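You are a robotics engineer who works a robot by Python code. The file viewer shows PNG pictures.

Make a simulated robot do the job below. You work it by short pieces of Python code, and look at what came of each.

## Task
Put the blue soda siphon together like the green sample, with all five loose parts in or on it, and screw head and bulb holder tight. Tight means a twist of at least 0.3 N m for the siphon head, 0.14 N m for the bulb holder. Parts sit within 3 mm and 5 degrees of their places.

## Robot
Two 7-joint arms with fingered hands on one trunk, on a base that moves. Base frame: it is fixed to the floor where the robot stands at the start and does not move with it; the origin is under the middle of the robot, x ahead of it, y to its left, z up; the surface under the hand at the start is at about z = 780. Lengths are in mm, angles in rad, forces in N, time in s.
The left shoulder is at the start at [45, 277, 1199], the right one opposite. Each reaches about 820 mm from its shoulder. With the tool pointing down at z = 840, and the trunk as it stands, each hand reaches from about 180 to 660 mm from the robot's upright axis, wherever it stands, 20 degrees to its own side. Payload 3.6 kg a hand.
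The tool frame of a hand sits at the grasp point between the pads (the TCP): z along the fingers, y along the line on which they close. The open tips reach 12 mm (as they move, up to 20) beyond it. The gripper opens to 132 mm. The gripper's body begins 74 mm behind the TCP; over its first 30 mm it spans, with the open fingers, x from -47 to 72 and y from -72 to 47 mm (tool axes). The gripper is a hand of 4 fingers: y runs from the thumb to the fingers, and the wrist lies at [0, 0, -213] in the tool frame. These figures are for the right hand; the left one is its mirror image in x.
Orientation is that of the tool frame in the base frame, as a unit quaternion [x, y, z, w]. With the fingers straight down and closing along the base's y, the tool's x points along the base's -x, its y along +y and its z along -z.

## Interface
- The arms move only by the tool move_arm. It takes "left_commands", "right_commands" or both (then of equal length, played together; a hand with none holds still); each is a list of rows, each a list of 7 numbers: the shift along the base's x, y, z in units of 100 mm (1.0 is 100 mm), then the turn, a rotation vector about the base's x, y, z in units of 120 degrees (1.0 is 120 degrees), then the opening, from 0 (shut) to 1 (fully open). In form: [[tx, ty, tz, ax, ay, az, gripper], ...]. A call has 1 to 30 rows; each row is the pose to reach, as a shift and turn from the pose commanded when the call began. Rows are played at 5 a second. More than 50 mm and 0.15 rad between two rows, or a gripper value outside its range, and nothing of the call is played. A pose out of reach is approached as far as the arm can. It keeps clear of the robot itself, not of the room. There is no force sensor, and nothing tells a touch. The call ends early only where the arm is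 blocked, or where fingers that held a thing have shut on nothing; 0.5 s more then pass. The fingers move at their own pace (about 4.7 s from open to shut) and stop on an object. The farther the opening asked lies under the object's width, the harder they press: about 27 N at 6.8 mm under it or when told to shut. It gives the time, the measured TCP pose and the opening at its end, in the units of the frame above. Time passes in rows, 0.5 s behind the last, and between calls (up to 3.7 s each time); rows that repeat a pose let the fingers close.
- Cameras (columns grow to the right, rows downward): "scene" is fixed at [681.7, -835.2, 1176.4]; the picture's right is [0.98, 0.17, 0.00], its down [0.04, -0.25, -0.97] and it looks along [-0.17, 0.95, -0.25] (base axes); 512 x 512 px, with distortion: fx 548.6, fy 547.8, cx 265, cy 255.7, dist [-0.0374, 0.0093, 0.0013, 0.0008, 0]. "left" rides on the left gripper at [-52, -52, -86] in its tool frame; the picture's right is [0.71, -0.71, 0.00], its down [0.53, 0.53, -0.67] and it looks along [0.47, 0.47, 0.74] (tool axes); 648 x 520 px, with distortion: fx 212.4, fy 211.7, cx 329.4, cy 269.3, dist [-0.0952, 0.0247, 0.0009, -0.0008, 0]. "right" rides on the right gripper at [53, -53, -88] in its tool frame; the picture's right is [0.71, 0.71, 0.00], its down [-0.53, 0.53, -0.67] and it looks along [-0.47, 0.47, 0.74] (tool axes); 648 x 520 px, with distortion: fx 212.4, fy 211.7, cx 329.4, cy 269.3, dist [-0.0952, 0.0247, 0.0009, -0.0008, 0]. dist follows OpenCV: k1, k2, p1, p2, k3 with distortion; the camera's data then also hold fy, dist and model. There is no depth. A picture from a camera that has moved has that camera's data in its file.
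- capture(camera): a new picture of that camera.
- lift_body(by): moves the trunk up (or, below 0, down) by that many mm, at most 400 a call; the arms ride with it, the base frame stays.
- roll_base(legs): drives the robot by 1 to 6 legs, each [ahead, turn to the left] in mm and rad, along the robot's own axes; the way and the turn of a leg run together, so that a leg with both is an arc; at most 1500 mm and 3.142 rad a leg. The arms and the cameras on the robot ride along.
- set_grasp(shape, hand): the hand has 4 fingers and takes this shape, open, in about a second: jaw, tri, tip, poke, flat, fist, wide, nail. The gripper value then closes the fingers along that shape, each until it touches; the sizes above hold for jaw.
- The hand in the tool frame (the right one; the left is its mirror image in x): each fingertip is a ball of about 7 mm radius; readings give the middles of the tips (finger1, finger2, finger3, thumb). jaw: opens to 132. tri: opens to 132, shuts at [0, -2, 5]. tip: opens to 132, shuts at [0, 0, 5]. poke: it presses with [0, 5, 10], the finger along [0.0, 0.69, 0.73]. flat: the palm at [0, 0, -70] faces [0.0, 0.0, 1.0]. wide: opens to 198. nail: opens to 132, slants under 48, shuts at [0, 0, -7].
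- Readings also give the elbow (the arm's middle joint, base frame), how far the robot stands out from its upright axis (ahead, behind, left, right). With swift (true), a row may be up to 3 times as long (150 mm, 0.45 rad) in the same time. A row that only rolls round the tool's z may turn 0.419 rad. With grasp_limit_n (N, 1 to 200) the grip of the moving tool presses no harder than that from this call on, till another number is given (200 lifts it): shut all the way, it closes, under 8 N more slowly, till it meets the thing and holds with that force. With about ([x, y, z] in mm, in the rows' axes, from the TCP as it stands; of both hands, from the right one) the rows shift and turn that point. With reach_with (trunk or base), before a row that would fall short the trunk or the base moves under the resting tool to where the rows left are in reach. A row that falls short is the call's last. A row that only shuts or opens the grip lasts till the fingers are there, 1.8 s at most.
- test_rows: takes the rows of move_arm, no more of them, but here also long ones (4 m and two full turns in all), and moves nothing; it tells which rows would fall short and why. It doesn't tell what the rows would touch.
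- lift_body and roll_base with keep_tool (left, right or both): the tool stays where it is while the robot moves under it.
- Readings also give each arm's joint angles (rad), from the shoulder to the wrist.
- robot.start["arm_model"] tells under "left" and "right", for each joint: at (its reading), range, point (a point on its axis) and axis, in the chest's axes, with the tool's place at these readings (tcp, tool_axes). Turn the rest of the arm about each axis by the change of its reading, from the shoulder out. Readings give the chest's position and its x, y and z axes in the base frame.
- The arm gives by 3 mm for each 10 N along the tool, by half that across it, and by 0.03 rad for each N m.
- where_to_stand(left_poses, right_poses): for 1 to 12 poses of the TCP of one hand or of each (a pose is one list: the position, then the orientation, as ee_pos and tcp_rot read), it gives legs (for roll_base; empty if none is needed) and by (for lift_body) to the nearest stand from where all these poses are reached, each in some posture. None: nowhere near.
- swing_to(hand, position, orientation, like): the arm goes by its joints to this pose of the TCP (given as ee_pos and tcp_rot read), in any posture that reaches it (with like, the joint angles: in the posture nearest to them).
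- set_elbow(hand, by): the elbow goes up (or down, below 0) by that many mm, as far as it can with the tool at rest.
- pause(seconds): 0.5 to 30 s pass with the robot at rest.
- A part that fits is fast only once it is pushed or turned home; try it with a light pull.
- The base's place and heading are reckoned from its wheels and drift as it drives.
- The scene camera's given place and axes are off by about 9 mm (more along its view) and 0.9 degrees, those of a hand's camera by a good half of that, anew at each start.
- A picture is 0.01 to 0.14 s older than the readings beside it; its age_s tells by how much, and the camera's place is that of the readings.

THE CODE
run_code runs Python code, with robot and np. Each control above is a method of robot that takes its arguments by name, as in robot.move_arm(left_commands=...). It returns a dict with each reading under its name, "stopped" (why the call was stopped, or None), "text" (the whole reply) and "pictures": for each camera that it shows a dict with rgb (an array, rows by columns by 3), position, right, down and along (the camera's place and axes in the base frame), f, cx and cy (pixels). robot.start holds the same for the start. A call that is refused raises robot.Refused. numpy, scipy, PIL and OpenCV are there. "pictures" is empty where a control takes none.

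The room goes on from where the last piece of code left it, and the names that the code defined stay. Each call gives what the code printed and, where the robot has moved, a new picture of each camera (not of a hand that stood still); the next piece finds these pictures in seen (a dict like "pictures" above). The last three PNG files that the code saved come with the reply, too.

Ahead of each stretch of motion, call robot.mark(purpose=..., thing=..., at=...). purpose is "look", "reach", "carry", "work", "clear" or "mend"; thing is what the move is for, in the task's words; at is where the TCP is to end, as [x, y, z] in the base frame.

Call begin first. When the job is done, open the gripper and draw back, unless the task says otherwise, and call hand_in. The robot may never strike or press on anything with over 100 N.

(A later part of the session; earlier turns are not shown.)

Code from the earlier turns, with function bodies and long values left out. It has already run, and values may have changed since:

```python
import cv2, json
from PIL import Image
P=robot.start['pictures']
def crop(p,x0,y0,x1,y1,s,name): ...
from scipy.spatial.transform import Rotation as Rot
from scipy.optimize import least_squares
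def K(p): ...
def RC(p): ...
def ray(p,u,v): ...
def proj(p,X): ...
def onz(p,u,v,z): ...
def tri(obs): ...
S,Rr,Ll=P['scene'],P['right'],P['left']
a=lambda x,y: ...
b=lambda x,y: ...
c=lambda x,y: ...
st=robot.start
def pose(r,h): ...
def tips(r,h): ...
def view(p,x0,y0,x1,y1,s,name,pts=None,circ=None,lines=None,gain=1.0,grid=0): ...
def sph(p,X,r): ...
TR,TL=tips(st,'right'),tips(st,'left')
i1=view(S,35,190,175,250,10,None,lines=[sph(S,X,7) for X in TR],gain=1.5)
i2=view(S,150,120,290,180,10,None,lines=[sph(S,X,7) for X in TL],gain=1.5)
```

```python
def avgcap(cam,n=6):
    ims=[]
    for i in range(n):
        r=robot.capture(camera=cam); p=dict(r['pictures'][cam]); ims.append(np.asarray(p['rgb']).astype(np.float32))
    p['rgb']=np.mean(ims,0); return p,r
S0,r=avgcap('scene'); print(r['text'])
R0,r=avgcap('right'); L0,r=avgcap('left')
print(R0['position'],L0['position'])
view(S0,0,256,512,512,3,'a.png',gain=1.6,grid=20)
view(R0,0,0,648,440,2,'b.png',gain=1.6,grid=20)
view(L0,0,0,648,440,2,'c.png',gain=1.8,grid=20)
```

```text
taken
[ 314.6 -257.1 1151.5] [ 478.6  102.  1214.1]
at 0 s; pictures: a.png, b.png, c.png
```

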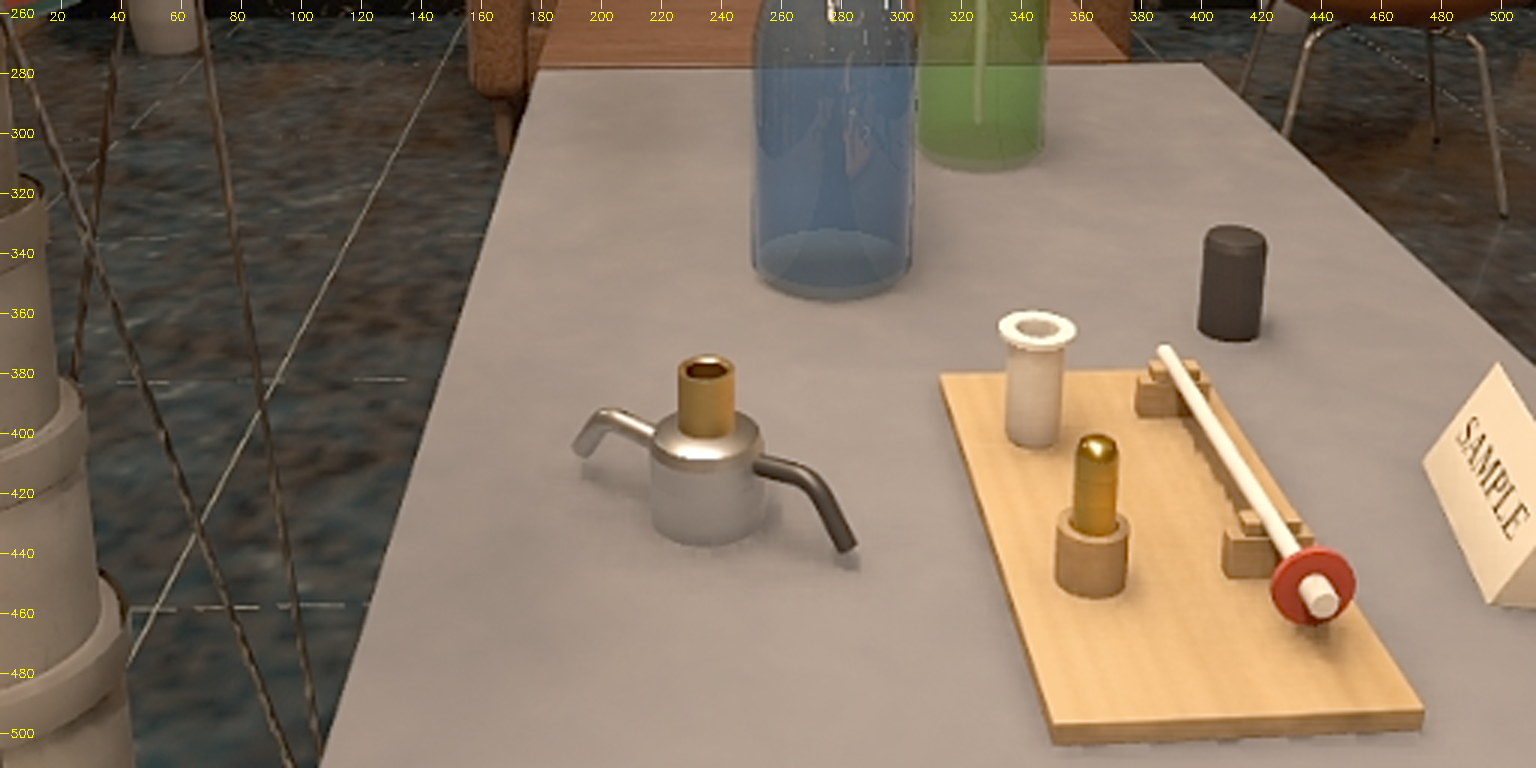

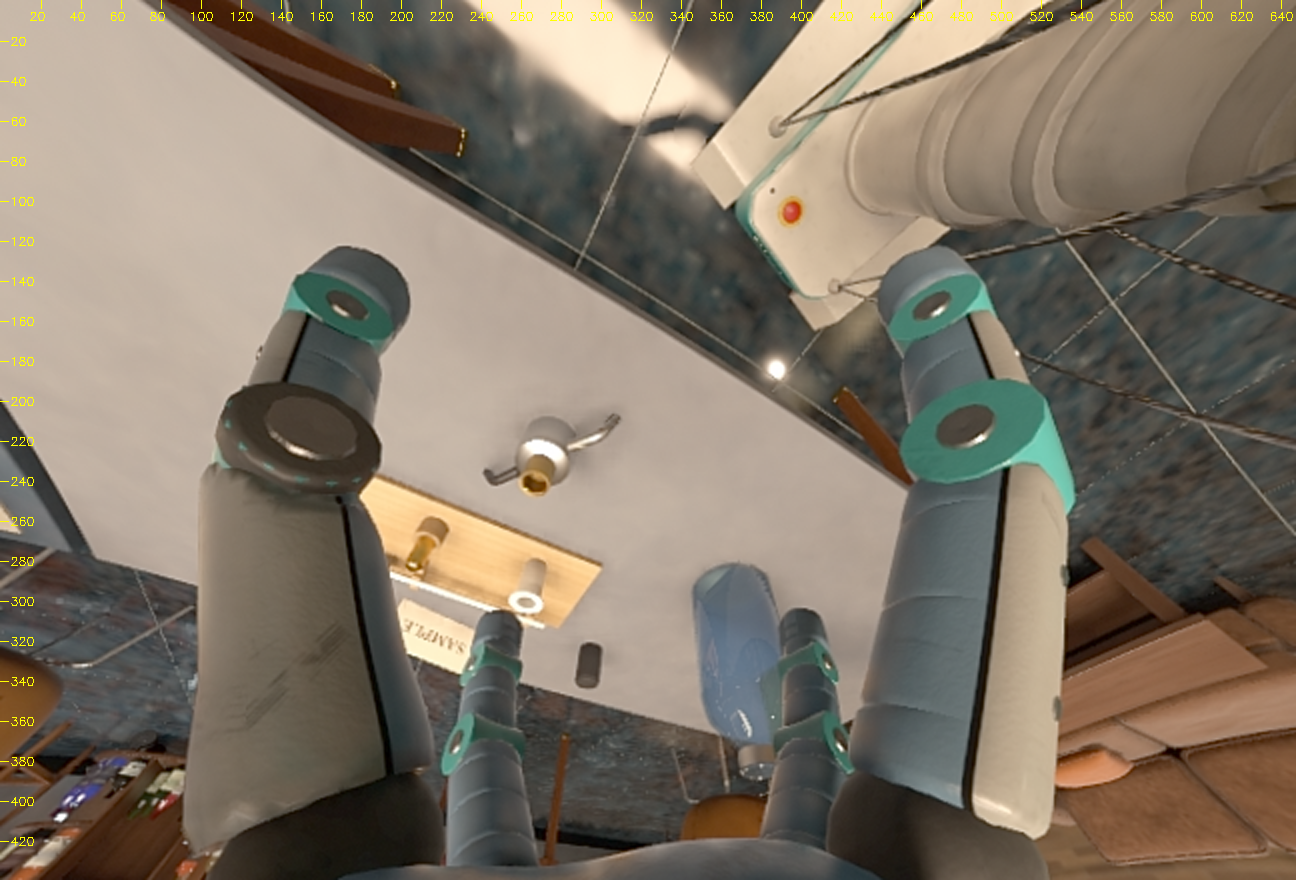

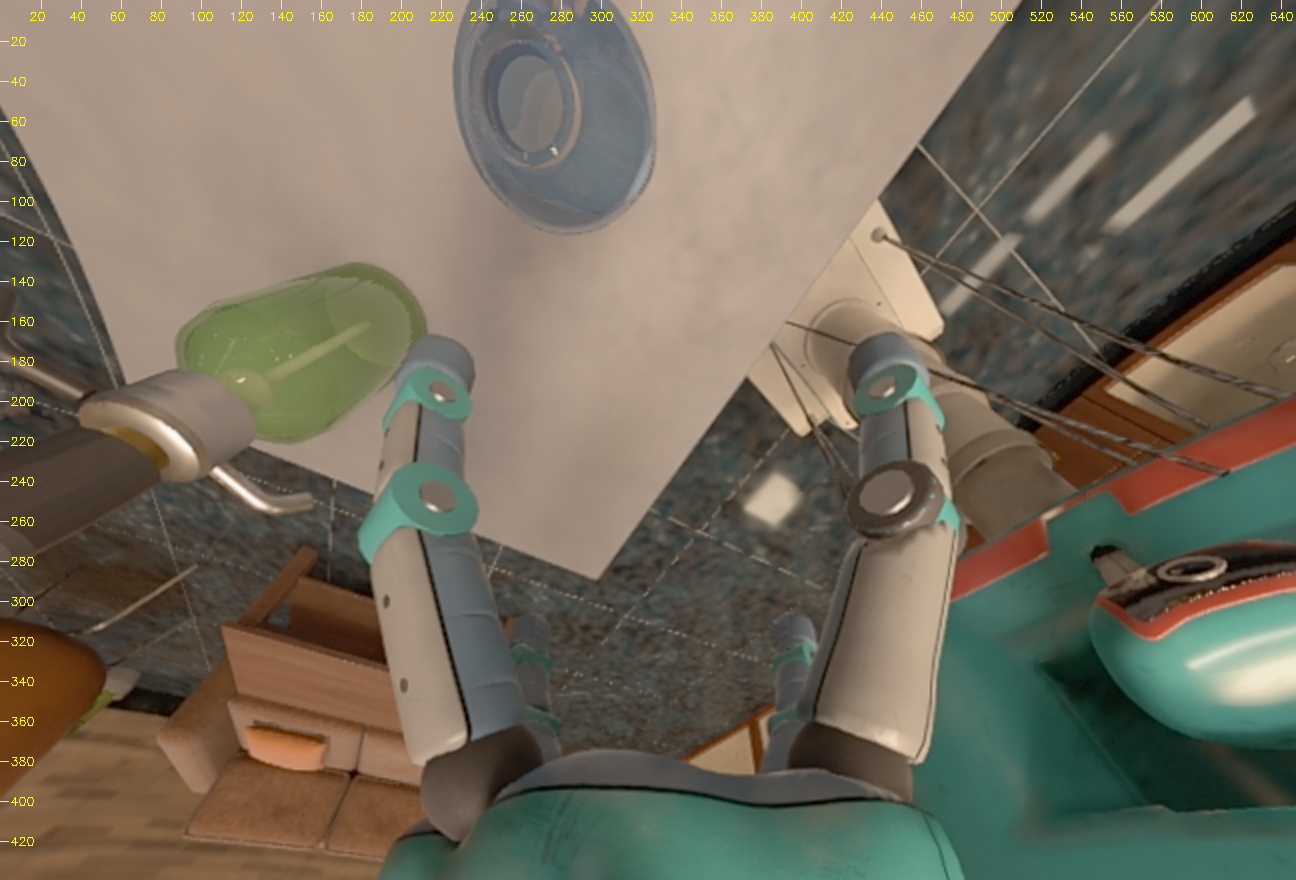

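```python
def shot(p,r,h):
    q=dict(p); q['cam']=h
    if h!='scene':
        q['t'],q['R']=pose(r,h)
    return q
S0=shot(S0,st,'scene');R0=shot(R0,st,'right');L0=shot(L0,st,'left')
def orth(M):
    u,s,v=np.linalg.svd(M);return u@v
NOM={'scene':(np.array(S0['position'],float),orth(RC(S0)))}
for q in (R0,L0): NOM[q['cam']]=(q['R'].T@(q['position']-q['t']),orth(RC(q)@q['R']))
CAL={'scene':np.zeros(6),'right':np.zeros(6),'left':np.zeros(6)}
def cam(q,cal=None,dp=None):
    cal=(cal or CAL)[q['cam']]; p0,M0=NOM[q['cam']]
    p=p0+M0.T@cal[:3]; M=Rot.from_rotvec(cal[3:]).as_matrix()@M0
    if q['cam']!='scene':
        t,R=q['t'],q['R']
        if dp is not None: t=t+dp[:3]; R=Rot.from_rotvec(dp[3:]).as_matrix()@R
        p=t+R@p; M=M@R.T
    o=dict(q);o['position']=p;o['right'],o['down'],o['along']=M;return o
def px(x0,y0,s): return lambda x,y:(x0+(x+.5)/s-.5,y0+(y+.5)/s-.5)
a=px(170,320,4);b=px(230,140,5);c=px(170,180,5);l1=px(200,0,6);l2=px(0,100,5)
sa=px(35,190,10);sb=px(150,60,10);rb=px(110,100,3);lc=px(150,130,4);s3=px(0,256,3);h2=px(0,0,2)
PTS={'head':[(S0,a(262,234)),(R0,c(488,308))],'insert':[(S0,a(703,181)),(R0,c(465,605))],
'holder':[(S0,a(967,60)),(R0,c(618,803))],'bc':[(S0,a(573,241)),(R0,c(657,516))],'ttip':[(S0,a(872,210)),(R0,c(511,665))],
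'spout':[(S0,a(92,345)),(R0,c(692,142))],'lever':[(S0,a(452,475)),(R0,c(368,278))],
'neck':[(S0,b(245,431)),(R0,c(1045,1027)),(L0,l1(385,310))],
'tc':[(S0,s3(540,69)),(L0,h2(597,579))],'gsp':[(S0,b(345,336)),(L0,l2(778,752))],'gt':[(S0,b(481,785)),(L0,l2(915,317))]}
# finger features: (shot, hand, finger dir angle in tool, feature, side sign, pixel)
def fpt(g,ang,feat,side):
    e=np.array([np.cos(ang),np.sin(ang),0]);n=np.array([-e[1],e[0],0])
    r,w,z={'tip':(73,0,5),'p1':g[:3],'p2':g[3:6]}[feat]
    return r*e+side*w*n+np.array([0,0,z])
pi=np.pi
FF=[(S0,'right',0,'tip',0,sa(160,325),.4),(S0,'right',pi/2,'tip',0,sa(929,258),.4),(S0,'right',pi,'tip',0,sa(1238,373),.4),(S0,'right',-pi/2,'tip',0,sa(385,464),.4),
(S0,'left',0,'tip',0,sb(326,961),.4),(S0,'left',pi/2,'tip',0,sb(812,948),.4),(S0,'left',pi,'tip',0,sb(1110,980),.4),(S0,'left',-pi/2,'tip',0,sb(603,995),.4),
(S0,'right',0,'p1',-1,sa(150,203),.3),(S0,'right',pi,'p1',1,sa(1180,245),.3),(S0,'right',pi,'p2',1,sa(1091,26),.3),
(S0,'left',0,'p1',-1,sb(338,866),.3),(S0,'left',0,'p2',-1,sb(387,724),.3),(S0,'left',pi,'p1',1,sb(1080,886),.3),(S0,'left',pi,'p2',1,sb(1026,731),.3),
(R0,'right',-pi/2,'p1',1,rb(190,158),.6),(R0,'right',0,'p1',-1,rb(1068,158),.6),(R0,'right',0,'p2',-1,rb(1118,338),.6),
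(R0,'right',pi,'p1',1,rb(377,692),.7),(R0,'right',pi/2,'p1',-1,rb(910,692),.7),(R0,'right',pi,'p2',1,rb(354,811),.7),(R0,'right',pi/2,'p2',-1,rb(931,812),.7),
(R0,'right',pi,'tip',0,rb(421,644),1.5),(R0,'right',pi/2,'tip',0,rb(872,642),1.5),
(L0,'left',pi,'p1',1,lc(284,262),.6),(L0,'left',pi,'p2',1,lc(275,473),.6),(L0,'left',-pi/2,'p1',-1,lc(1164,256),.6),
(L0,'left',pi/2,'tip',0,lc(458,742),2),(L0,'left',0,'tip',0,lc(992,745),2)]
EDGE={'near':[(S0,s3(320,767)),(S0,s3(540,69)),(R0,h2(167,0)),(R0,h2(575,276)),(R0,h2(905,490)),(L0,h2(597,579)),(L0,h2(1025,0)),(L0,h2(787,322))],
'far':[(S0,s3(1202,63)),(S0,s3(1535,367)),(R0,h2(95,558)),(R0,h2(700,730)),(L0,h2(0,108)),(L0,h2(118,383))]}
POSE0={h:pose(st,h) for h in('left','right')}
names=list(PTS)
def unpack(x):
    return {'scene':x[:6],'right':x[6:12],'left':x[12:18]},x[18:24],x[24:29],x[29:].reshape(-1,3)
def res(x,verbose=False):
    cal,g,e,X=unpack(x);o=[]
    C={id(q):cam(q,cal) for q in (S0,R0,L0)}
    o+=list(cal['scene']/np.array([8,8,15,.015,.015,.015]))
    for h in('right','left'): o+=list(cal[h]/np.array([5,5,10,.009,.009,.009]))
    for n,Xi in zip(names,X):
        for q,uv in PTS[n]:
            d=proj(C[id(q)],Xi)[0]-uv;o+=list(d/.5)
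            if verbose: print(n,q['cam'],d,Xi)
    for q,h,ang,f,sd,uv,sg in FF:
        t,R=POSE0[h];d=proj(C[id(q)],t+R@fpt(g,ang,f,sd))[0]-uv;o+=list(d/sg)
        if verbose: print(q['cam'],h,round(ang,1),f,d)
    for i,n in enumerate(EDGE):
        for q,uv in EDGE[n]:
            Y=onz(C[id(q)],*uv,e[4]);d=Y[0]-e[2*i]-e[2*i+1]*Y[1];o.append(d/(2+3*i))
            if verbose: print(n,q['cam'],Y,round(d,1))
    o.append((e[4]-780)/3)
    return np.array(o)
x0=np.r_[np.zeros(18),68,8,-10,58,9,-38,400,0,900,0,780,np.concatenate([tri([(q,*uv) for q,uv in PTS[n]])[0] for n in names])]
sol=least_squares(res,x0,x_scale='jac',loss='soft_l1',f_scale=2)
res(sol.x,True);cal,g,e,X=unpack(sol.x)
for k in cal: print(k,cal[k][:3],np.degrees(cal[k][3:]))
print(g,e,sol.cost)
CAL={k:v.copy() for k,v in cal.items()}
```

```text
head scene [-0.16  0.15] [ 530.44 -176.19  853.67]
head right [-0.04  0.28] [ 530.44 -176.19  853.67]
insert scene [ 0.01 -0.01] [672.98 -93.15 848.49]
insert right [ 0.   -0.02] [672.98 -93.15 848.49]
holder scene [-0.08  0.18] [777.84  73.73 837.13]
holder right [-0.02  0.33] [777.84  73.73 837.13]
bc scene [-0.22  0.28] [622.01 -33.38 790.1 ]
bc right [-0.06  0.62] [622.01 -33.38 790.1 ]
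ttip scene [ 0.12 -0.19] [736.63 -32.48 814.82]
ttip right [ 0.03 -0.4 ] [736.63 -32.48 814.82]
spout scene [ 0.26 -0.16] [ 462.72 -151.31  791.89]
spout right [ 0.06 -0.39] [ 462.72 -151.31  791.89]
lever scene [-0.14  0.12] [ 599.72 -203.44  788.74]
lever right [-0.04  0.3 ] [ 599.72 -203.44  788.74]
neck scene [-1.26  0.09] [ 539.16  108.75 1008.02]
neck right [ 1.32 -0.41] [ 539.16  108.75 1008.02]
neck left [-0.42 -0.33] [ 539.16  108.75 1008.02]
tc scene [0.19 0.07] [220.5  496.34 781.28]
tc left [0.19 0.14] [220.5  496.34 781.28]
gsp scene [-1.08  0.37] [ 542.15  371.95 1002.13]
gsp left [-0.44 -0.04] [ 542.15  371.95 1002.13]
gt scene [ 0.46 -0.17] [613.95 359.32 803.33]
gt left [0.33 0.06] [613.95 359.32 803.33]
scene right 0 tip [-0.09  0.14]
scene right 1.6 tip [ 0.14 -0.37]
scene right 3.1 tip [-0.05  0.15]
scene right -1.6 tip [0.35 0.27]
scene left 0 tip [0.61 0.04]
scene left 1.6 tip [-0.02 -0.02]
scene left 3.1 tip [-0.22 -0.07]
scene left -1.6 tip [0.01 0.06]
scene right 0 p1 [-0.3  0.1]
scene right 3.1 p1 [0.16 0.01]
scene right 3.1 p2 [ 0.13 -0.33]
scene left 0 p1 [0.08 0.38]
scene left 0 p2 [ 0.04 -0.29]
scene left 3.1 p1 [ 0.   -0.15]
scene left 3.1 p2 [-0.08 -0.06]
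right right -1.6 p1 [ 0.38 -0.37]
right right 0 p1 [ 0.51 -0.01]
right right 0 p2 [-0.09  0.21]
right right 3.1 p1 [-0.24  0.41]
right right 1.6 p1 [-0.22  0.11]
right right 3.1 p2 [-0.57  0.05]
right right 1.6 p2 [-1.01 -0.73]
right right 3.1 tip [-1.13  0.69]
right right 1.6 tip [-0.37  1.14]
left left 3.1 p1 [0.53 0.2 ]
left left 3.1 p2 [-0.12 -0.65]
left left -1.6 p1 [-0.01  0.73]
left left 1.6 tip [1.1  1.79]
left left 0 tip [-1.14  0.42]
near scene [ 433.25 -364.96  778.94] 2.8
near scene [217.09 504.51 778.94] -0.6
near right [ 456.83 -485.13  778.94] -3.0
near right [ 403.3  -248.03  778.94] 1.5
near right [309.24 127.53 778.94] -0.7
near left [219.91 498.39 778.94] 0.7
near left [ 377.7  -151.95  778.94] -0.6
near left [321.04  81.46 778.94] -0.2
far scene [794.84 652.71 778.94] -2.7
far scene [943.17  61.02 778.94] -3.5
far right [1092.34 -510.52  778.94] 1.6
far right [858.8  419.66 778.94] 2.5
far left [856.71 408.17 778.94] -2.5
far left [808.06 629.61 778.94] 4.7
scene [  6.68 -11.31   3.85] [-0.73  0.19  0.67]
right [ 4.9   2.3  11.92] [ 0.23 -0.49 -0.07]
left [  0.07  -3.88 -13.92] [-0.27  0.29 -0.49]
[ 69.07   6.73 -12.04  59.05   7.45 -38.85] [341.13  -0.24 962.04  -0.25 778.94] 32.15918709775924
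at 0 s; pictures: none, as the robot has not moved
```

```python
Sc,Rc,Lc=cam(S0),cam(R0),cam(L0)
T_=np.linspace(0,2*np.pi,60)
def circ3(c,r,ax=(0,0,1)):
    ax=np.array(ax,float);ax/=np.linalg.norm(ax);e1=np.cross(ax,[.31,.52,.13]);e1/=np.linalg.norm(e1);e2=np.cross(ax,e1)
    return np.array(c)+r*(np.outer(np.cos(T_),e1)+np.outer(np.sin(T_),e2))
def rings(p,xy,prof): return [proj(p,circ3([xy[0],xy[1],z],r)) for z,r in prof]
M={'insert':((673,-93.2),[(848.5,18.5),(848.5,10.5),(846.5,18.5),(790,13.7)]),
'head':((530.4,-176.2),[(853.7,12.5),(853.7,9.5),(826,12.5),(820,25.5),(780,25.5)]),
'holder':((777.8,73.7),[(837,17.5),(780,17.5)]),
'bottle':((539.2,108.8),[(1008,18.5),(1008,15),(988,19),(925,49),(785,49)])}
LL=lambda p:sum([rings(p,*m) for m in M.values()],[])
view(Sc,180,320,480,480,5,'a.png',lines=LL(Sc),gain=1.4,grid=20)
i1=view(Sc,240,150,380,370,5,None,lines=LL(Sc),gain=1.6,grid=20);i2=view(Lc,200,0,340,220,5,None,lines=LL(Lc),gain=1.8)
Image.fromarray(np.hstack([i1,i2])).save('b.png')
view(Sc,370,355,470,475,10,'c.png',gain=1.2,grid=10)
print('legs',[onz(Rc,*h2(*q),0) for q in [(463,143),(393,82),(842,395)]])
print('base',[onz(Rc,*h2(*q),100) for q in [(693,165),(820,330)]], tri([(Rc,*h2(778,127)),(Lc,*h2(878,235))]))
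print('board',[onz(Sc,*a(*q),790) for q in [(573,241),(722,708),(1219,688)]])
print('stub end',onz(Sc,*a(1083,546),814.8),'gasket',onz(Sc,*a(1072,526),814.8))
print('bulb stand top',[onz(Sc,*a(776,442),z) for z in(815,818,821)], 'bottom front',onz(Sc,*a(776,542),790))
print('card',[onz(Sc,*a(*q),780) for q in [(1215,360),(1307,548)]])
print('green',[onz(Sc,*b(x,y),z) for x,y,z in [(503,106,1108),(499,240,1050),(498,375,988)]])
```

```text
legs [array([ 549.29, -573.55,    0.  ]), array([ 563.75, -712.34,    0.  ]), array([282.21, 468.11,   0.  ])]
base [array([ 249.19, -213.48,  100.  ]), array([240.71, 223.89, 100.  ])] (array([ 129.49, -160.64,  243.81]), [1.2, 1.2])
board [array([622.25, -32.15, 790.  ]), array([ 689.53, -303.45,  790.  ]), array([ 825.46, -269.33,  790.  ])]
stub end [ 789.42 -245.4   814.8 ] gasket [ 787.46 -235.67  814.8 ]
bulb stand top [array([ 701.7 , -206.64,  815.  ]), array([ 701.59, -211.66,  818.  ]), array([ 701.47, -216.67,  821.  ])] bottom front [ 703.25 -222.21  790.  ]
card [array([861.28, -61.48, 780.  ]), array([ 868.88, -178.9 ,  780.  ])]
green [array([ 612.64,  337.34, 1108.  ]), array([ 612.05,  353.13, 1050.  ]), array([612.52, 373.98, 988.  ])]
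at 0 s; pictures: a.png, b.png, c.png
```

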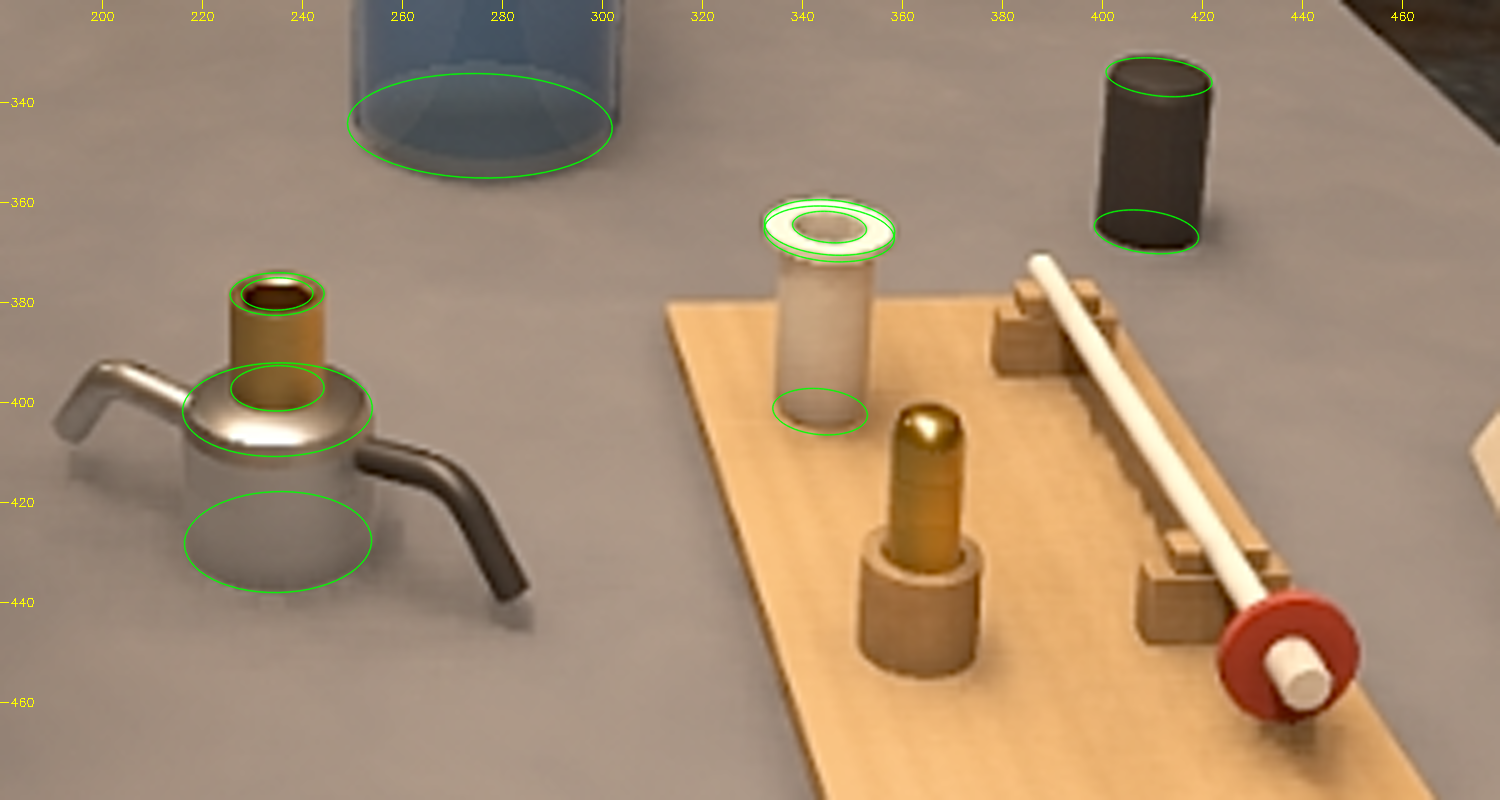

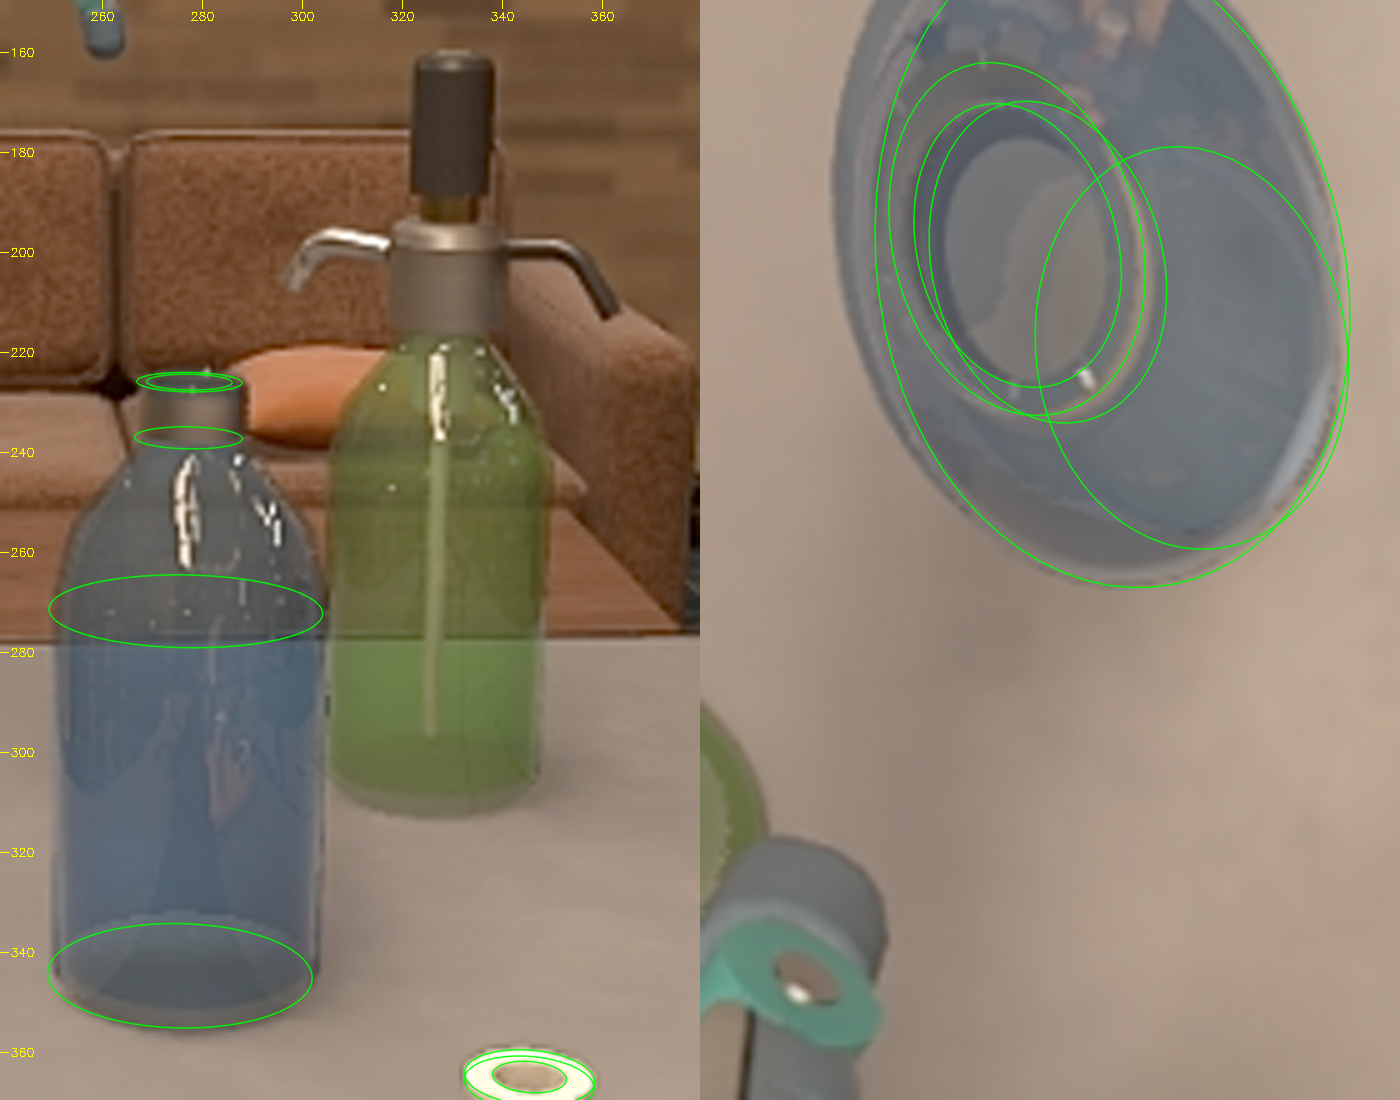

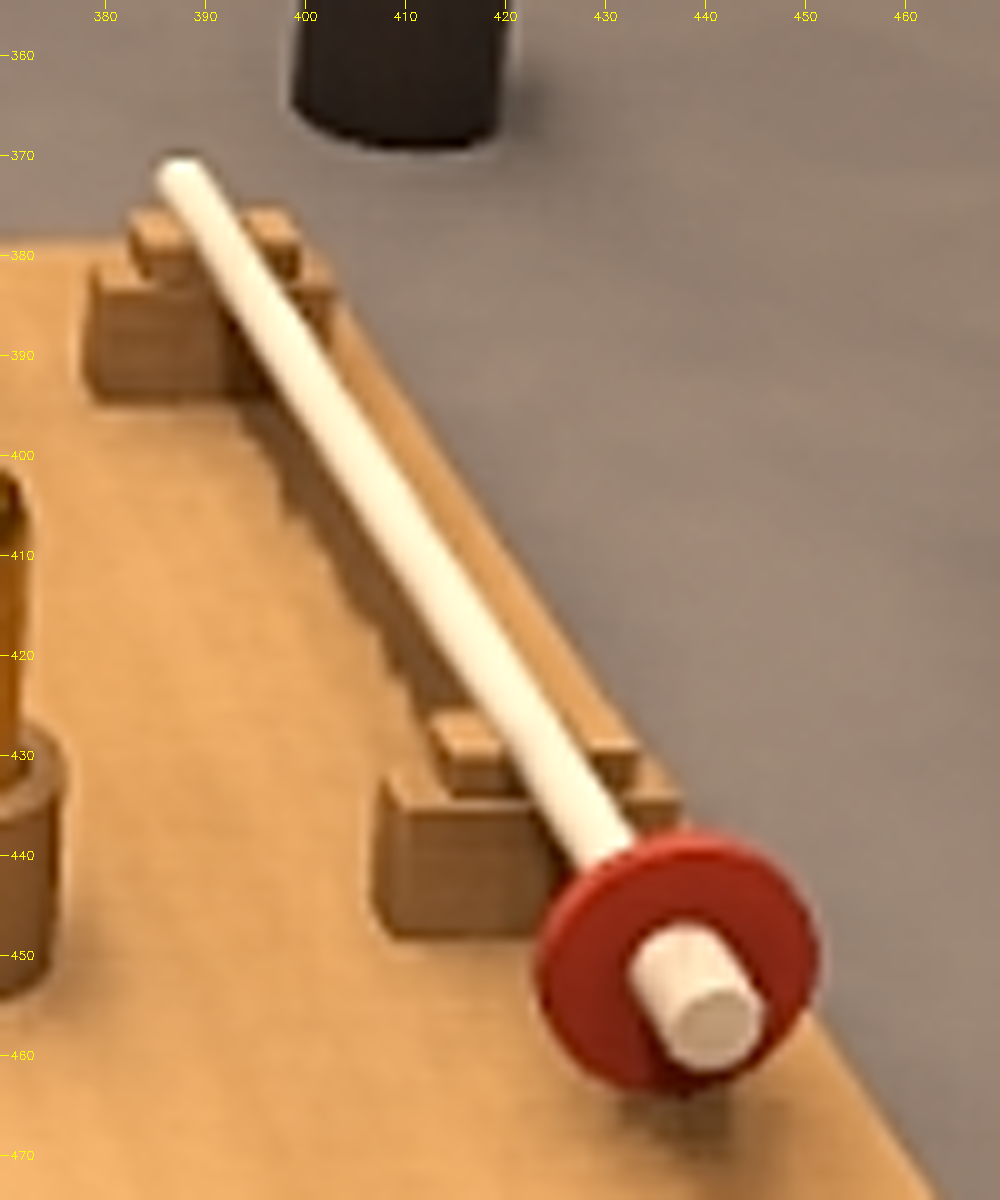

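```python
AM=st['arm_model']
def rv(ax,t): return Rot.from_rotvec(np.array(ax,float)*t).as_matrix()
def rod(a,t):
    Kx=np.array([[0,-a[2],a[1]],[a[2],0,-a[0]],[-a[1],a[0],0]]);return np.eye(3)+np.sin(t)*Kx+(1-np.cos(t))*Kx@Kx
AMn={h:dict(at=np.array(m['at']),pt=np.array(m['point']),ax=np.array(m['axis'])/np.linalg.norm(m['axis'],axis=1)[:,None],tcp=np.array(m['tcp']),TA=orth(np.array(m['tool_axes']).T),rg=np.array(m['range'])) for h,m in AM.items()}
def fk(h,q,ch):
    m=AMn[h];R=ch[1].copy();t=ch[0].copy();Ps=[];As=[]
    for i in range(7):
        Ps.append(R@m['pt'][i]+t);As.append(R@m['ax'][i])
        Ri=rod(m['ax'][i],q[i]-m['at'][i]);t=t+R@(m['pt'][i]-Ri@m['pt'][i]);R=R@Ri
    return R@m['tcp']+t,R@m['TA'],np.array(Ps),np.array(As)
def chest(r): return np.array(r['chest position'],float),orth(np.array(r['chest axes']).T)
def ik(h,p,R,q0,ch,it=60,mid=0.0):
    q=np.array(q0,float);rg=AMn[h]['rg']
    for k in range(it):
        t,Rt,Ps,As=fk(h,q,ch);e=np.r_[(p-t)/300,Rot.from_matrix(R@Rt.T).as_rotvec()]
        if np.linalg.norm(e)<2e-4 and (mid==0 or k>15):break
        J=np.vstack([np.cross(As,t-Ps).T/300,As.T]);Ji=J.T@np.linalg.inv(J@J.T+1e-3*np.eye(6))
        u=(q-rg.mean(1))/(np.ptp(rg,axis=1)/2)
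        dq=Ji@e-(np.eye(7)-np.linalg.pinv(J)@J)@(u**5)*mid*(k<15);dq*=min(1,.3/np.abs(dq).max());q=np.clip(q+dq,rg[:,0]+.02,rg[:,1]-.02)
    return q,np.linalg.norm(e)*300
def margin(h,q): rg=AMn[h]['rg'];return np.minimum(q-rg[:,0],rg[:,1]-q)
ch0=chest(st)
for h in('left','right'): print(fk(h,st[h+'_joint angles'],ch0)[0],st[h+'_ee_pos'])
Rz=lambda d:rv([0,0,1],np.radians(d));Rx=lambda d:rv([1,0,0],np.radians(d));Ry=lambda d:rv([0,1,0],np.radians(d))
DOWN=np.diag([-1.,1,-1]);down=lambda yaw:Rz(yaw)@DOWN
def chest_at(x,y,hd,dz=0): return np.array([x,y,0])+Rz(hd)@np.array([9,1.4,1178.2+dz]),Rz(hd)@ch0[1]
tg={'ins':(673,-93,845),'tube':(785,-228,820),'head':(530,-176,800),'bulb':(702,-210,845),'hold':(778,74,822),'b0':(541,107,1005),'b1':(541,107,1165)}
for hd,y in [(14,0),(25,0),(25,-50),(35,-50),(35,0),(25,40),(45,-80)]:
  for dz in(0,):
    x=341-.244*y-190/np.cos(.239);ch=chest_at(x,y,hd,dz);out=[]
    for n,p in tg.items():
        q,er=ik('right',np.array(p,float),down(30),st['right_joint angles'],ch,mid=.3);out.append(f"{n}:{er:.0f}/{margin('right',q)[:6].min():.2f}j{margin('right',q)[:6].argmin()+1}/e{q[3]:.1f}")
    print(hd,round(x),y,dz,*out)
Q=lambda R:list(Rot.from_matrix(R).as_quat())
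print(robot.where_to_stand(right_poses=[list(map(float,p))+Q(down(30)) for p in tg.values()])['text'])
# column / cables / chest nose
print([ (lambda o,d:(o+d*(yy-o[1])/d[1]))(*ray(Sc,u,v)) for u,v,yy in [(28,395,0),(44,465,0),(17,325,0),(78,345,-160),(78,345,160),(78,345,0),(55,180,0),(67,230,100),(67,230,-100)]])
```

```text
[ 425.63  153.27 1129.94] [426.1, 153.7, 1128.5]
[ 366.59 -202.04 1065.23] [367.2, -200.7, 1064.1]
14 145 0 0 ins:0/0.61j6/e1.6 tube:0/0.64j6/e1.0 head:0/0.36j4/e2.2 bulb:0/0.62j6/e1.6 hold:35/0.34j4/e0.4 b0:0/0.53j6/e1.6 b1:0/0.35j6/e1.4
25 145 0 0 ins:0/0.63j6/e1.8 tube:0/0.68j6/e1.3 head:0/0.19j4/e2.3 bulb:0/0.69j6/e1.8 hold:0/0.62j6/e0.7 b0:0/0.54j6/e1.8 b1:0/0.37j6/e1.7
25 158 -50 0 ins:0/0.61j6/e1.8 tube:0/0.67j6/e1.4 head:0/0.21j4/e2.3 bulb:0/0.66j6/e1.8 hold:0/0.25j4/e0.3 b0:0/0.53j6/e1.7 b1:0/0.36j6/e1.5
35 158 -50 0 ins:0/0.54j4/e2.0 tube:0/0.76j6/e1.6 head:0/0.07j4/e2.4 bulb:0/0.53j4/e2.0 hold:0/0.62j6/e1.0 b0:0/0.54j6/e1.9 b1:0/0.37j6/e1.7
35 145 0 0 ins:0/0.51j4/e2.0 tube:0/0.80j6/e1.5 head:0/0.07j4/e2.4 bulb:0/0.57j4/e1.9 hold:0/0.62j6/e1.1 b0:0/0.47j4/e2.0 b1:0/0.37j6/e1.9
25 136 40 0 ins:0/0.64j6/e1.8 tube:0/0.69j6/e1.3 head:0/0.20j4/e2.3 bulb:0/0.71j6/e1.7 hold:0/0.62j6/e0.8 b0:0/0.54j6/e2.0 b1:0/0.37j6/e1.8
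45 165 -80 0 ins:0/0.40j4/e2.1 tube:0/0.74j4/e1.8 head:25/0.02j4/e2.5 bulb:0/0.38j4/e2.1 hold:0/0.63j6/e1.2 b0:0/0.53j4/e2.0 b1:0/0.37j6/e1.8
legs: [[0.0, 0.464], [167.7, 0.0], [0.0, 0.059]]
by: -100.0
[array([ 91.52,   0.  , 688.37]), array([109.53,   0.  , 541.74]), array([ 84.24,  -0.  , 826.62]), array([ 295.99, -160.  ,  873.57]), array([108.5 , 160.  , 723.63]), array([202.25,   0.  , 798.6 ]), array([ 182.91,    0.  , 1089.9 ]), array([139.02, 100.  , 984.41]), array([ 257.2 , -100.  , 1027.96])]
at 0 s; pictures: scene
```

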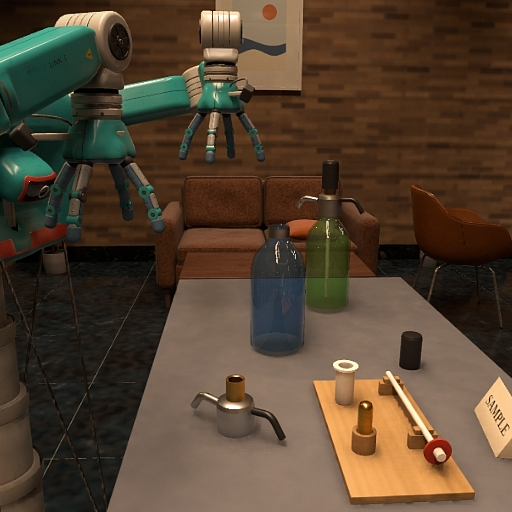

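```python
def frame(h,z,camdir):
    z=np.array(z,float);z/=np.linalg.norm(z);cdir=np.array(camdir,float);cdir-=z*(cdir@z);cdir/=np.linalg.norm(cdir)
    ct=np.array([1,-1,0.] if h=='right' else [-1,-1,0.])/2**.5;zt=np.array([0,0,1.])
    return np.c_[cdir,np.cross(z,cdir),z]@np.c_[ct,np.cross(zt,ct),zt].T
az=lambda d,el=0:np.array([np.cos(np.radians(d))*np.cos(np.radians(el)),np.sin(np.radians(d))*np.cos(np.radians(el)),np.sin(np.radians(el))])
for base in [(138,30,25),(125,60,25),(115,80,28),(135,80,20)]:
    ch=chest_at(*base);print('BASE',base,'edge dist',(341-.244*base[1]-base[0])*.971)
    for n,p in tg.items():
        q,er=ik('right',np.array(p,float),down(59),st['right_joint angles'],ch,mid=.3);print(n,round(er),q)
    for phi in(60,90,120,150):
        q=np.array(st['right_joint angles']);o=[]
        for z in(1240,1140,1040):
            best=None
            for q7 in ((-2,0,2) if z==1240 else (q[6],)):
                q0=q.copy();q0[6]=q7;qq,er=ik('right',np.array([541,107,z]),frame('right',az(phi),[0,0,1]),q0,ch,mid=.3)
                if best is None or er<best[1]-.5:best=(qq,er)
            q=best[0];o+=[round(best[1]),q]
        print(phi,*o,fk('right',q,ch)[2][3])
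    for phi in(-20,-45):
      for nm,cd in(('up',[0,0,1]),('L',az(phi+90)),('R',az(phi-90))):
        q,er=ik('left',np.array([541,107,868]),frame('left',az(phi),cd),st['left_joint angles'],ch,mid=.3);print('left',phi,nm,round(er),q,fk('left',q,ch)[2][3])
```

```text
BASE (138, 30, 25) edge dist 190.00528
ins 0 [ 0.89  1.16 -1.1   1.82  1.33 -1.37 -1.33]
tube 0 [ 0.76  1.19 -0.94  1.29  1.42 -1.31 -1.94]
head 0 [ 0.43  1.39 -1.    2.31  1.03 -1.25 -1.09]
bulb 0 [ 0.65  1.37 -0.91  1.76  1.4  -1.29 -1.64]
hold 0 [ 1.2   0.5  -1.16  0.8   1.33 -1.38 -1.66]
b0 0 [ 1.6   0.78 -1.36  1.93  1.69 -1.48 -0.7 ]
b1 0 [ 1.94  0.85 -1.31  1.76  2.05 -1.64 -0.82]
60 87 [ 0.68  0.   -0.1   2.49  0.34 -1.68  2.52] 86 [ 0.15 -0.08 -0.23  2.49  0.34 -1.27  2.2 ] 0 [-0.16  0.03 -0.32  2.48  0.48 -0.8   2.  ] [ 256.69 -226.78  867.34]
90 0 [ 1.17  1.48 -0.93  2.42  0.22 -0.1  -2.38] 0 [ 0.83  1.33 -0.92  2.41 -0.51 -0.11 -2.01] 0 [ 0.46  1.1  -0.8   2.27 -1.02  0.04 -1.86] [ 506.56 -393.1  1049.68]
120 0 [ 0.79  0.82 -0.23  1.98  2.26 -0.98  1.68] 0 [ 0.54  0.58 -0.14  1.97  2.05 -1.17  1.56] 0 [ 0.37  0.46 -0.16  1.85  1.99 -1.28  1.3 ] [ 461.34 -267.17  925.49]
150 0 [ 1.    0.54 -0.24  1.51  2.46 -1.59  1.49] 0 [ 0.81  0.46 -0.23  1.5   2.33 -1.68  1.34] 0 [ 0.7   0.47 -0.37  1.38  2.29 -1.72  1.07] [ 533.87 -208.82  982.74]
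left -20 up 0 [-0.02 -0.05 -0.76  1.67 -2.84  0.11 -1.15] [ 66.05 270.25 868.16]
left -20 L 0 [-0.07 -0.1  -0.71  1.66 -2.42  0.14 -0.06] [ 60.97 252.99 869.95]
left -20 R 132 [ 1.85 -0.38 -2.55  1.67 -2.84  1.71  0.81] [ 361.71  205.73 1175.13]
left -45 up 0 [ 0.62  0.4  -1.26  1.59 -2.17 -0.19 -1.05] [189.61 452.12 942.43]
left -45 L 0 [ 0.78  0.44 -1.46  1.59 -1.77 -0.36  0.26] [221.55 467.22 974.07]
left -45 R 0 [ 0.54  0.37 -1.16  1.59 -2.73 -0.13 -2.15] [173.58 439.79 927.11]
BASE (125, 60, 25) edge dist 195.52056000000002
ins 0 [ 0.84  1.22 -1.05  1.8   1.34 -1.35 -1.42]
tube 0 [ 0.75  1.2  -0.91  1.2   1.44 -1.31 -2.06]
head 0 [ 0.34  1.47 -0.93  2.28  1.07 -1.17 -1.2 ]
bulb 0 [ 0.61  1.4  -0.87  1.69  1.44 -1.28 -1.75]
hold 0 [ 1.17  0.56 -1.14  0.83  1.34 -1.38 -1.7 ]
b0 0 [ 1.56  0.87 -1.34  1.99  1.68 -1.48 -0.74]
b1 0 [ 1.92  0.95 -1.31  1.82  2.05 -1.65 -0.86]
60 101 [ 0.66  0.15  0.02  2.49  0.52 -1.65  2.6 ] 101 [ 0.14  0.   -0.1   2.49  0.5  -1.27  2.21] 7 [-0.17  0.08 -0.2   2.49  0.63 -0.82  1.95] [ 246.86 -215.74  868.49]
90 0 [ 1.03  1.58 -0.81  2.41  0.31  0.04 -2.46] 0 [ 0.61  1.37 -0.68  2.39 -0.47  0.03 -2.05] 0 [ 0.27  1.07 -0.56  2.26 -0.96  0.22 -1.94] [ 459.78 -383.51 1030.04]
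120 0 [ 0.74  0.84 -0.14  1.96  2.3  -1.07  1.66] 0 [ 0.5   0.59 -0.05  1.95  2.1  -1.26  1.54] 0 [ 0.34  0.49 -0.09  1.84  2.04 -1.35  1.28] [ 445.61 -251.6   927.38]
150 0 [ 0.97  0.6  -0.2   1.5   2.51 -1.64  1.49] 0 [ 0.79  0.52 -0.2   1.5   2.38 -1.73  1.33] 0 [ 0.68  0.53 -0.36  1.38  2.34 -1.76  1.05] [ 523.29 -199.84  987.12]
left -20 up 0 [-0.02 -0.15 -0.76  1.58 -2.84  0.09 -1.22] [ 66.78 272.27 873.37]
left -20 L 0 [-0.06 -0.19 -0.73  1.57 -2.44  0.11 -0.1 ] [ 62.88 259.6  875.58]
left -20 R 141 [ 1.85 -0.38 -2.55  1.59 -2.84  1.65  0.75] [ 348.71  235.81 1174.9 ]
left -45 up 0 [ 0.62  0.3  -1.24  1.52 -2.19 -0.15 -1.08] [187.47 453.32 932.86]
left -45 L 0 [ 0.72  0.33 -1.37  1.52 -1.82 -0.27  0.23] [209.7  466.44 954.22]
left -45 R 0 [ 0.54  0.27 -1.14  1.51 -2.84 -0.1  -2.08] [173.02 441.36 919.7 ]
BASE (115, 80, 28) edge dist 200.49208000000002
ins 0 [ 0.72  1.32 -0.97  1.82  1.37 -1.32 -1.46]
tube 0 [ 0.65  1.27 -0.84  1.18  1.48 -1.28 -2.11]
head 0 [ 0.19  1.59 -0.85  2.28  1.1  -1.05 -1.23]
bulb 0 [ 0.47  1.5  -0.79  1.68  1.49 -1.22 -1.81]
hold 0 [ 1.11  0.71 -1.12  0.96  1.35 -1.37 -1.68]
b0 0 [ 1.5   1.01 -1.3   2.08  1.68 -1.5  -0.74]
b1 0 [ 1.89  1.08 -1.29  1.91  2.06 -1.66 -0.85]
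60 128 [ 0.59  0.34  0.14  2.49  0.67 -1.6   2.7 ] 133 [ 0.07  0.1   0.04  2.49  0.61 -1.24  2.25] 31 [-0.24  0.12 -0.08  2.49  0.75 -0.81  1.91] [ 239.6  -212.26  872.74]
90 0 [ 0.45  1.51 -0.15  2.4   2.16 -0.21  1.95] 0 [ 0.19  1.18 -0.15  2.4   1.88 -0.34  1.83] 0 [-0.02  0.79 -0.13  2.27  1.83 -0.6   1.46] [ 391.39 -338.77  955.44]
120 0 [ 0.63  0.9  -0.01  1.99  2.35 -1.11  1.66] 0 [ 0.42  0.64  0.07  1.98  2.14 -1.31  1.55] 0 [ 0.26  0.54  0.01  1.87  2.08 -1.39  1.28] [ 437.9  -241.85  926.8 ]
150 0 [ 0.9   0.69 -0.13  1.56  2.55 -1.65  1.51] 0 [ 0.71  0.6  -0.13  1.55  2.42 -1.75  1.35] 0 [ 0.6   0.62 -0.29  1.44  2.38 -1.78  1.06] [ 520.   -195.89  985.03]
left -20 up 0 [ 0.03 -0.22 -0.8   1.46 -2.84  0.07 -1.23] [ 67.98 275.17 879.82]
left -20 L 0 [ 0.   -0.25 -0.77  1.46 -2.44  0.08 -0.1 ] [ 65.08 266.2  881.48]
left -20 R 176 [ 1.85 -0.38 -2.55  1.51 -2.84  1.58  0.71] [ 329.19  266.68 1176.57]
left -45 up 0 [ 0.7   0.2  -1.3   1.4  -2.18 -0.19 -1.04] [188.92 451.71 941.64]
left -45 L 0 [ 0.82  0.22 -1.46  1.4  -1.79 -0.32  0.29] [213.78 464.18 967.16]
left -45 R 0 [ 0.61  0.17 -1.19  1.4  -2.84 -0.12 -2.06] [171.9  438.31 925.43]
BASE (135, 80, 20) edge dist 181.07208
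ins 0 [ 0.9   1.15 -1.09  1.76  1.34 -1.37 -1.47]
tube 0 [ 0.84  1.11 -0.96  1.12  1.42 -1.33 -2.11]
head 0 [ 0.42  1.42 -0.97  2.24  1.09 -1.21 -1.28]
bulb 0 [ 0.71  1.33 -0.93  1.64  1.42 -1.31 -1.8 ]
hold 0 [ 1.21  0.47 -1.16  0.76  1.33 -1.37 -1.76]
b0 0 [ 1.59  0.82 -1.35  1.98  1.69 -1.48 -0.78]
b1 0 [ 1.93  0.9  -1.3   1.81  2.05 -1.64 -0.9 ]
60 90 [ 0.67  0.15 -0.    2.49  0.59 -1.61  2.6 ] 89 [ 0.17  0.02 -0.12  2.49  0.56 -1.27  2.21] 0 [-0.15  0.11 -0.23  2.49  0.7  -0.83  1.92] [ 242.68 -209.58  868.32]
90 0 [ 0.89  1.41 -0.59  2.37  2.08 -0.18  2.  ] 0 [ 0.5   1.16 -0.48  2.35  1.86 -0.27  1.85] 0 [ 0.19  0.8  -0.36  2.22  1.82 -0.54  1.48] [ 404.06 -349.04  963.24]
120 0 [ 0.79  0.78 -0.18  1.92  2.31 -1.11  1.64] 0 [ 0.55  0.55 -0.1   1.91  2.12 -1.3   1.53] 0 [ 0.39  0.47 -0.15  1.8   2.06 -1.38  1.27] [ 438.48 -245.14  930.62]
150 0 [ 1.02  0.54 -0.23  1.47  2.52 -1.68  1.48] 0 [ 0.83  0.48 -0.26  1.46  2.4  -1.76  1.31] 0 [ 0.74  0.5  -0.42  1.34  2.36 -1.79  1.03] [ 516.91 -194.79  993.34]
left -20 up 0 [-0.14 -0.19 -0.73  1.63 -2.84  0.08 -1.33] [ 67.61 274.43 876.91]
left -20 L 0 [-0.16 -0.22 -0.71  1.63 -2.51  0.09 -0.12] [ 64.93 266.02 879.27]
left -20 R 111 [ 1.83 -0.38 -2.55  1.64 -2.84  1.71  0.7 ] [ 373.38  237.14 1170.55]
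left -45 up 0 [ 0.42  0.28 -1.07  1.61 -2.26 -0.03 -1.19] [180.63 453.78 902.7 ]
left -45 L 0 [ 0.44  0.29 -1.09  1.61 -2.   -0.05  0.14] [183.84 456.75 905.  ]
left -45 R 0 [ 0.41  0.27 -1.06  1.61 -2.84 -0.02 -2.19] [177.48 450.74 900.49]
at 0 s; pictures: none, as the robot has not moved
```

```python
robot.mark(purpose='reach',thing='blue soda siphon and its loose parts',at=[560,8,1064])
r=robot.roll_base(legs=[[145,0.436]]);print(r['text']);cur=r
```

```text
t: 2.3
left_ee_pos: [465.7, 335.7, 1128.4]
left_tcp_rot: [-0.218, 0.976, -0.001, -0.001]
left_width: 131.9
left_shape: jaw
left_fingertips: [[-72.8, -0.6, 5.1], [-0.3, 72.8, 5.3], [73.5, -0.2, 5.1], [-0.6, -72.9, 4.9]]
left_joint angles: [1.597, 0.869, -1.004, 1.77, -1.337, 1.843, -0.283]
left_elbow: [262.9, 523.2, 1259.6]
right_ee_pos: [562.8, -11.4, 1064.6]
right_tcp_rot: [-0.216, 0.976, 0.0, -0.002]
right_width: 132.0
right_shape: jaw
right_fingertips: [[72.0, -0.2, 5.1], [0.2, 72.1, 4.7], [-72.5, -0.1, 4.8], [0.0, -73.4, 4.8]]
right_joint angles: [1.22, 0.935, -0.735, 2.126, 1.684, -1.943, -0.154]
right_elbow: [610.3, -277.1, 1167.6]
trunk travel left (down, up): [-456.0, 220.0]
robot x, y, heading: [146.0, 16.0, 0.442]
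stands out: [507.0, 261.0, 478.0, 533.0]
chest position: [149.1, 18.2, 1180.2]
chest axes: [[0.9057, 0.4234, -0.0203], [-0.4235, 0.9059, -0.0003], [0.0183, 0.0089, 0.9998]]
at 2 s; pictures: scene, right, left
```

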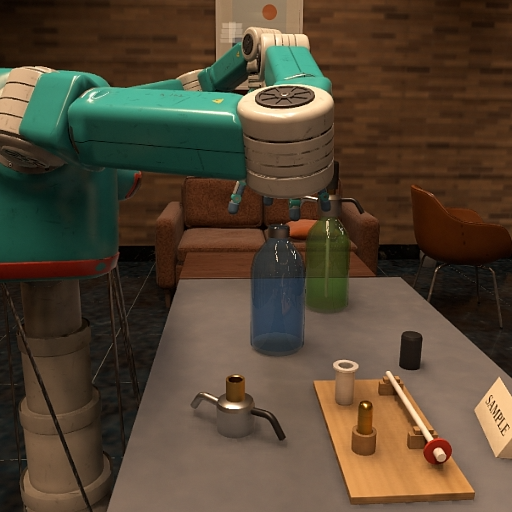

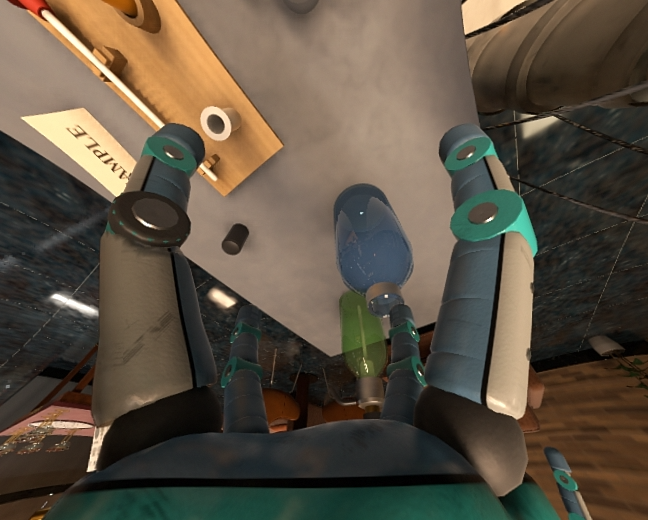

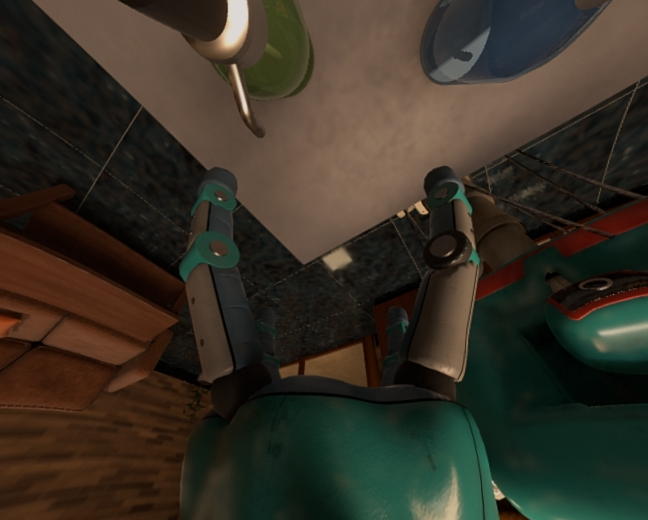

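```python
def snap(h,r=None,n=4):
    p,_=avgcap(h,n); return shot(p,r or cur,h)
S1,R1,L1=snap('scene'),snap('right'),snap('left');r1=cur
M['bottle']=((541.3,107.5),[(1008,18.5),(1008,15),(988,19),(925,49),(785,49)])
view(cam(R1),0,0,320,270,4,'a.png',lines=LL(cam(R1)),gain=1.3,grid=20)
view(cam(R1),300,170,440,370,6,'b.png',lines=LL(cam(R1)),gain=1.6,grid=20)
view(cam(L1),160,0,640,280,3,'c.png',lines=rings(cam(L1),*M['bottle'])[3:],pts=proj(cam(L1),X[8:10]),gain=1.8,grid=20)
```

```text
at 2 s; pictures: a.png, b.png, c.png
```

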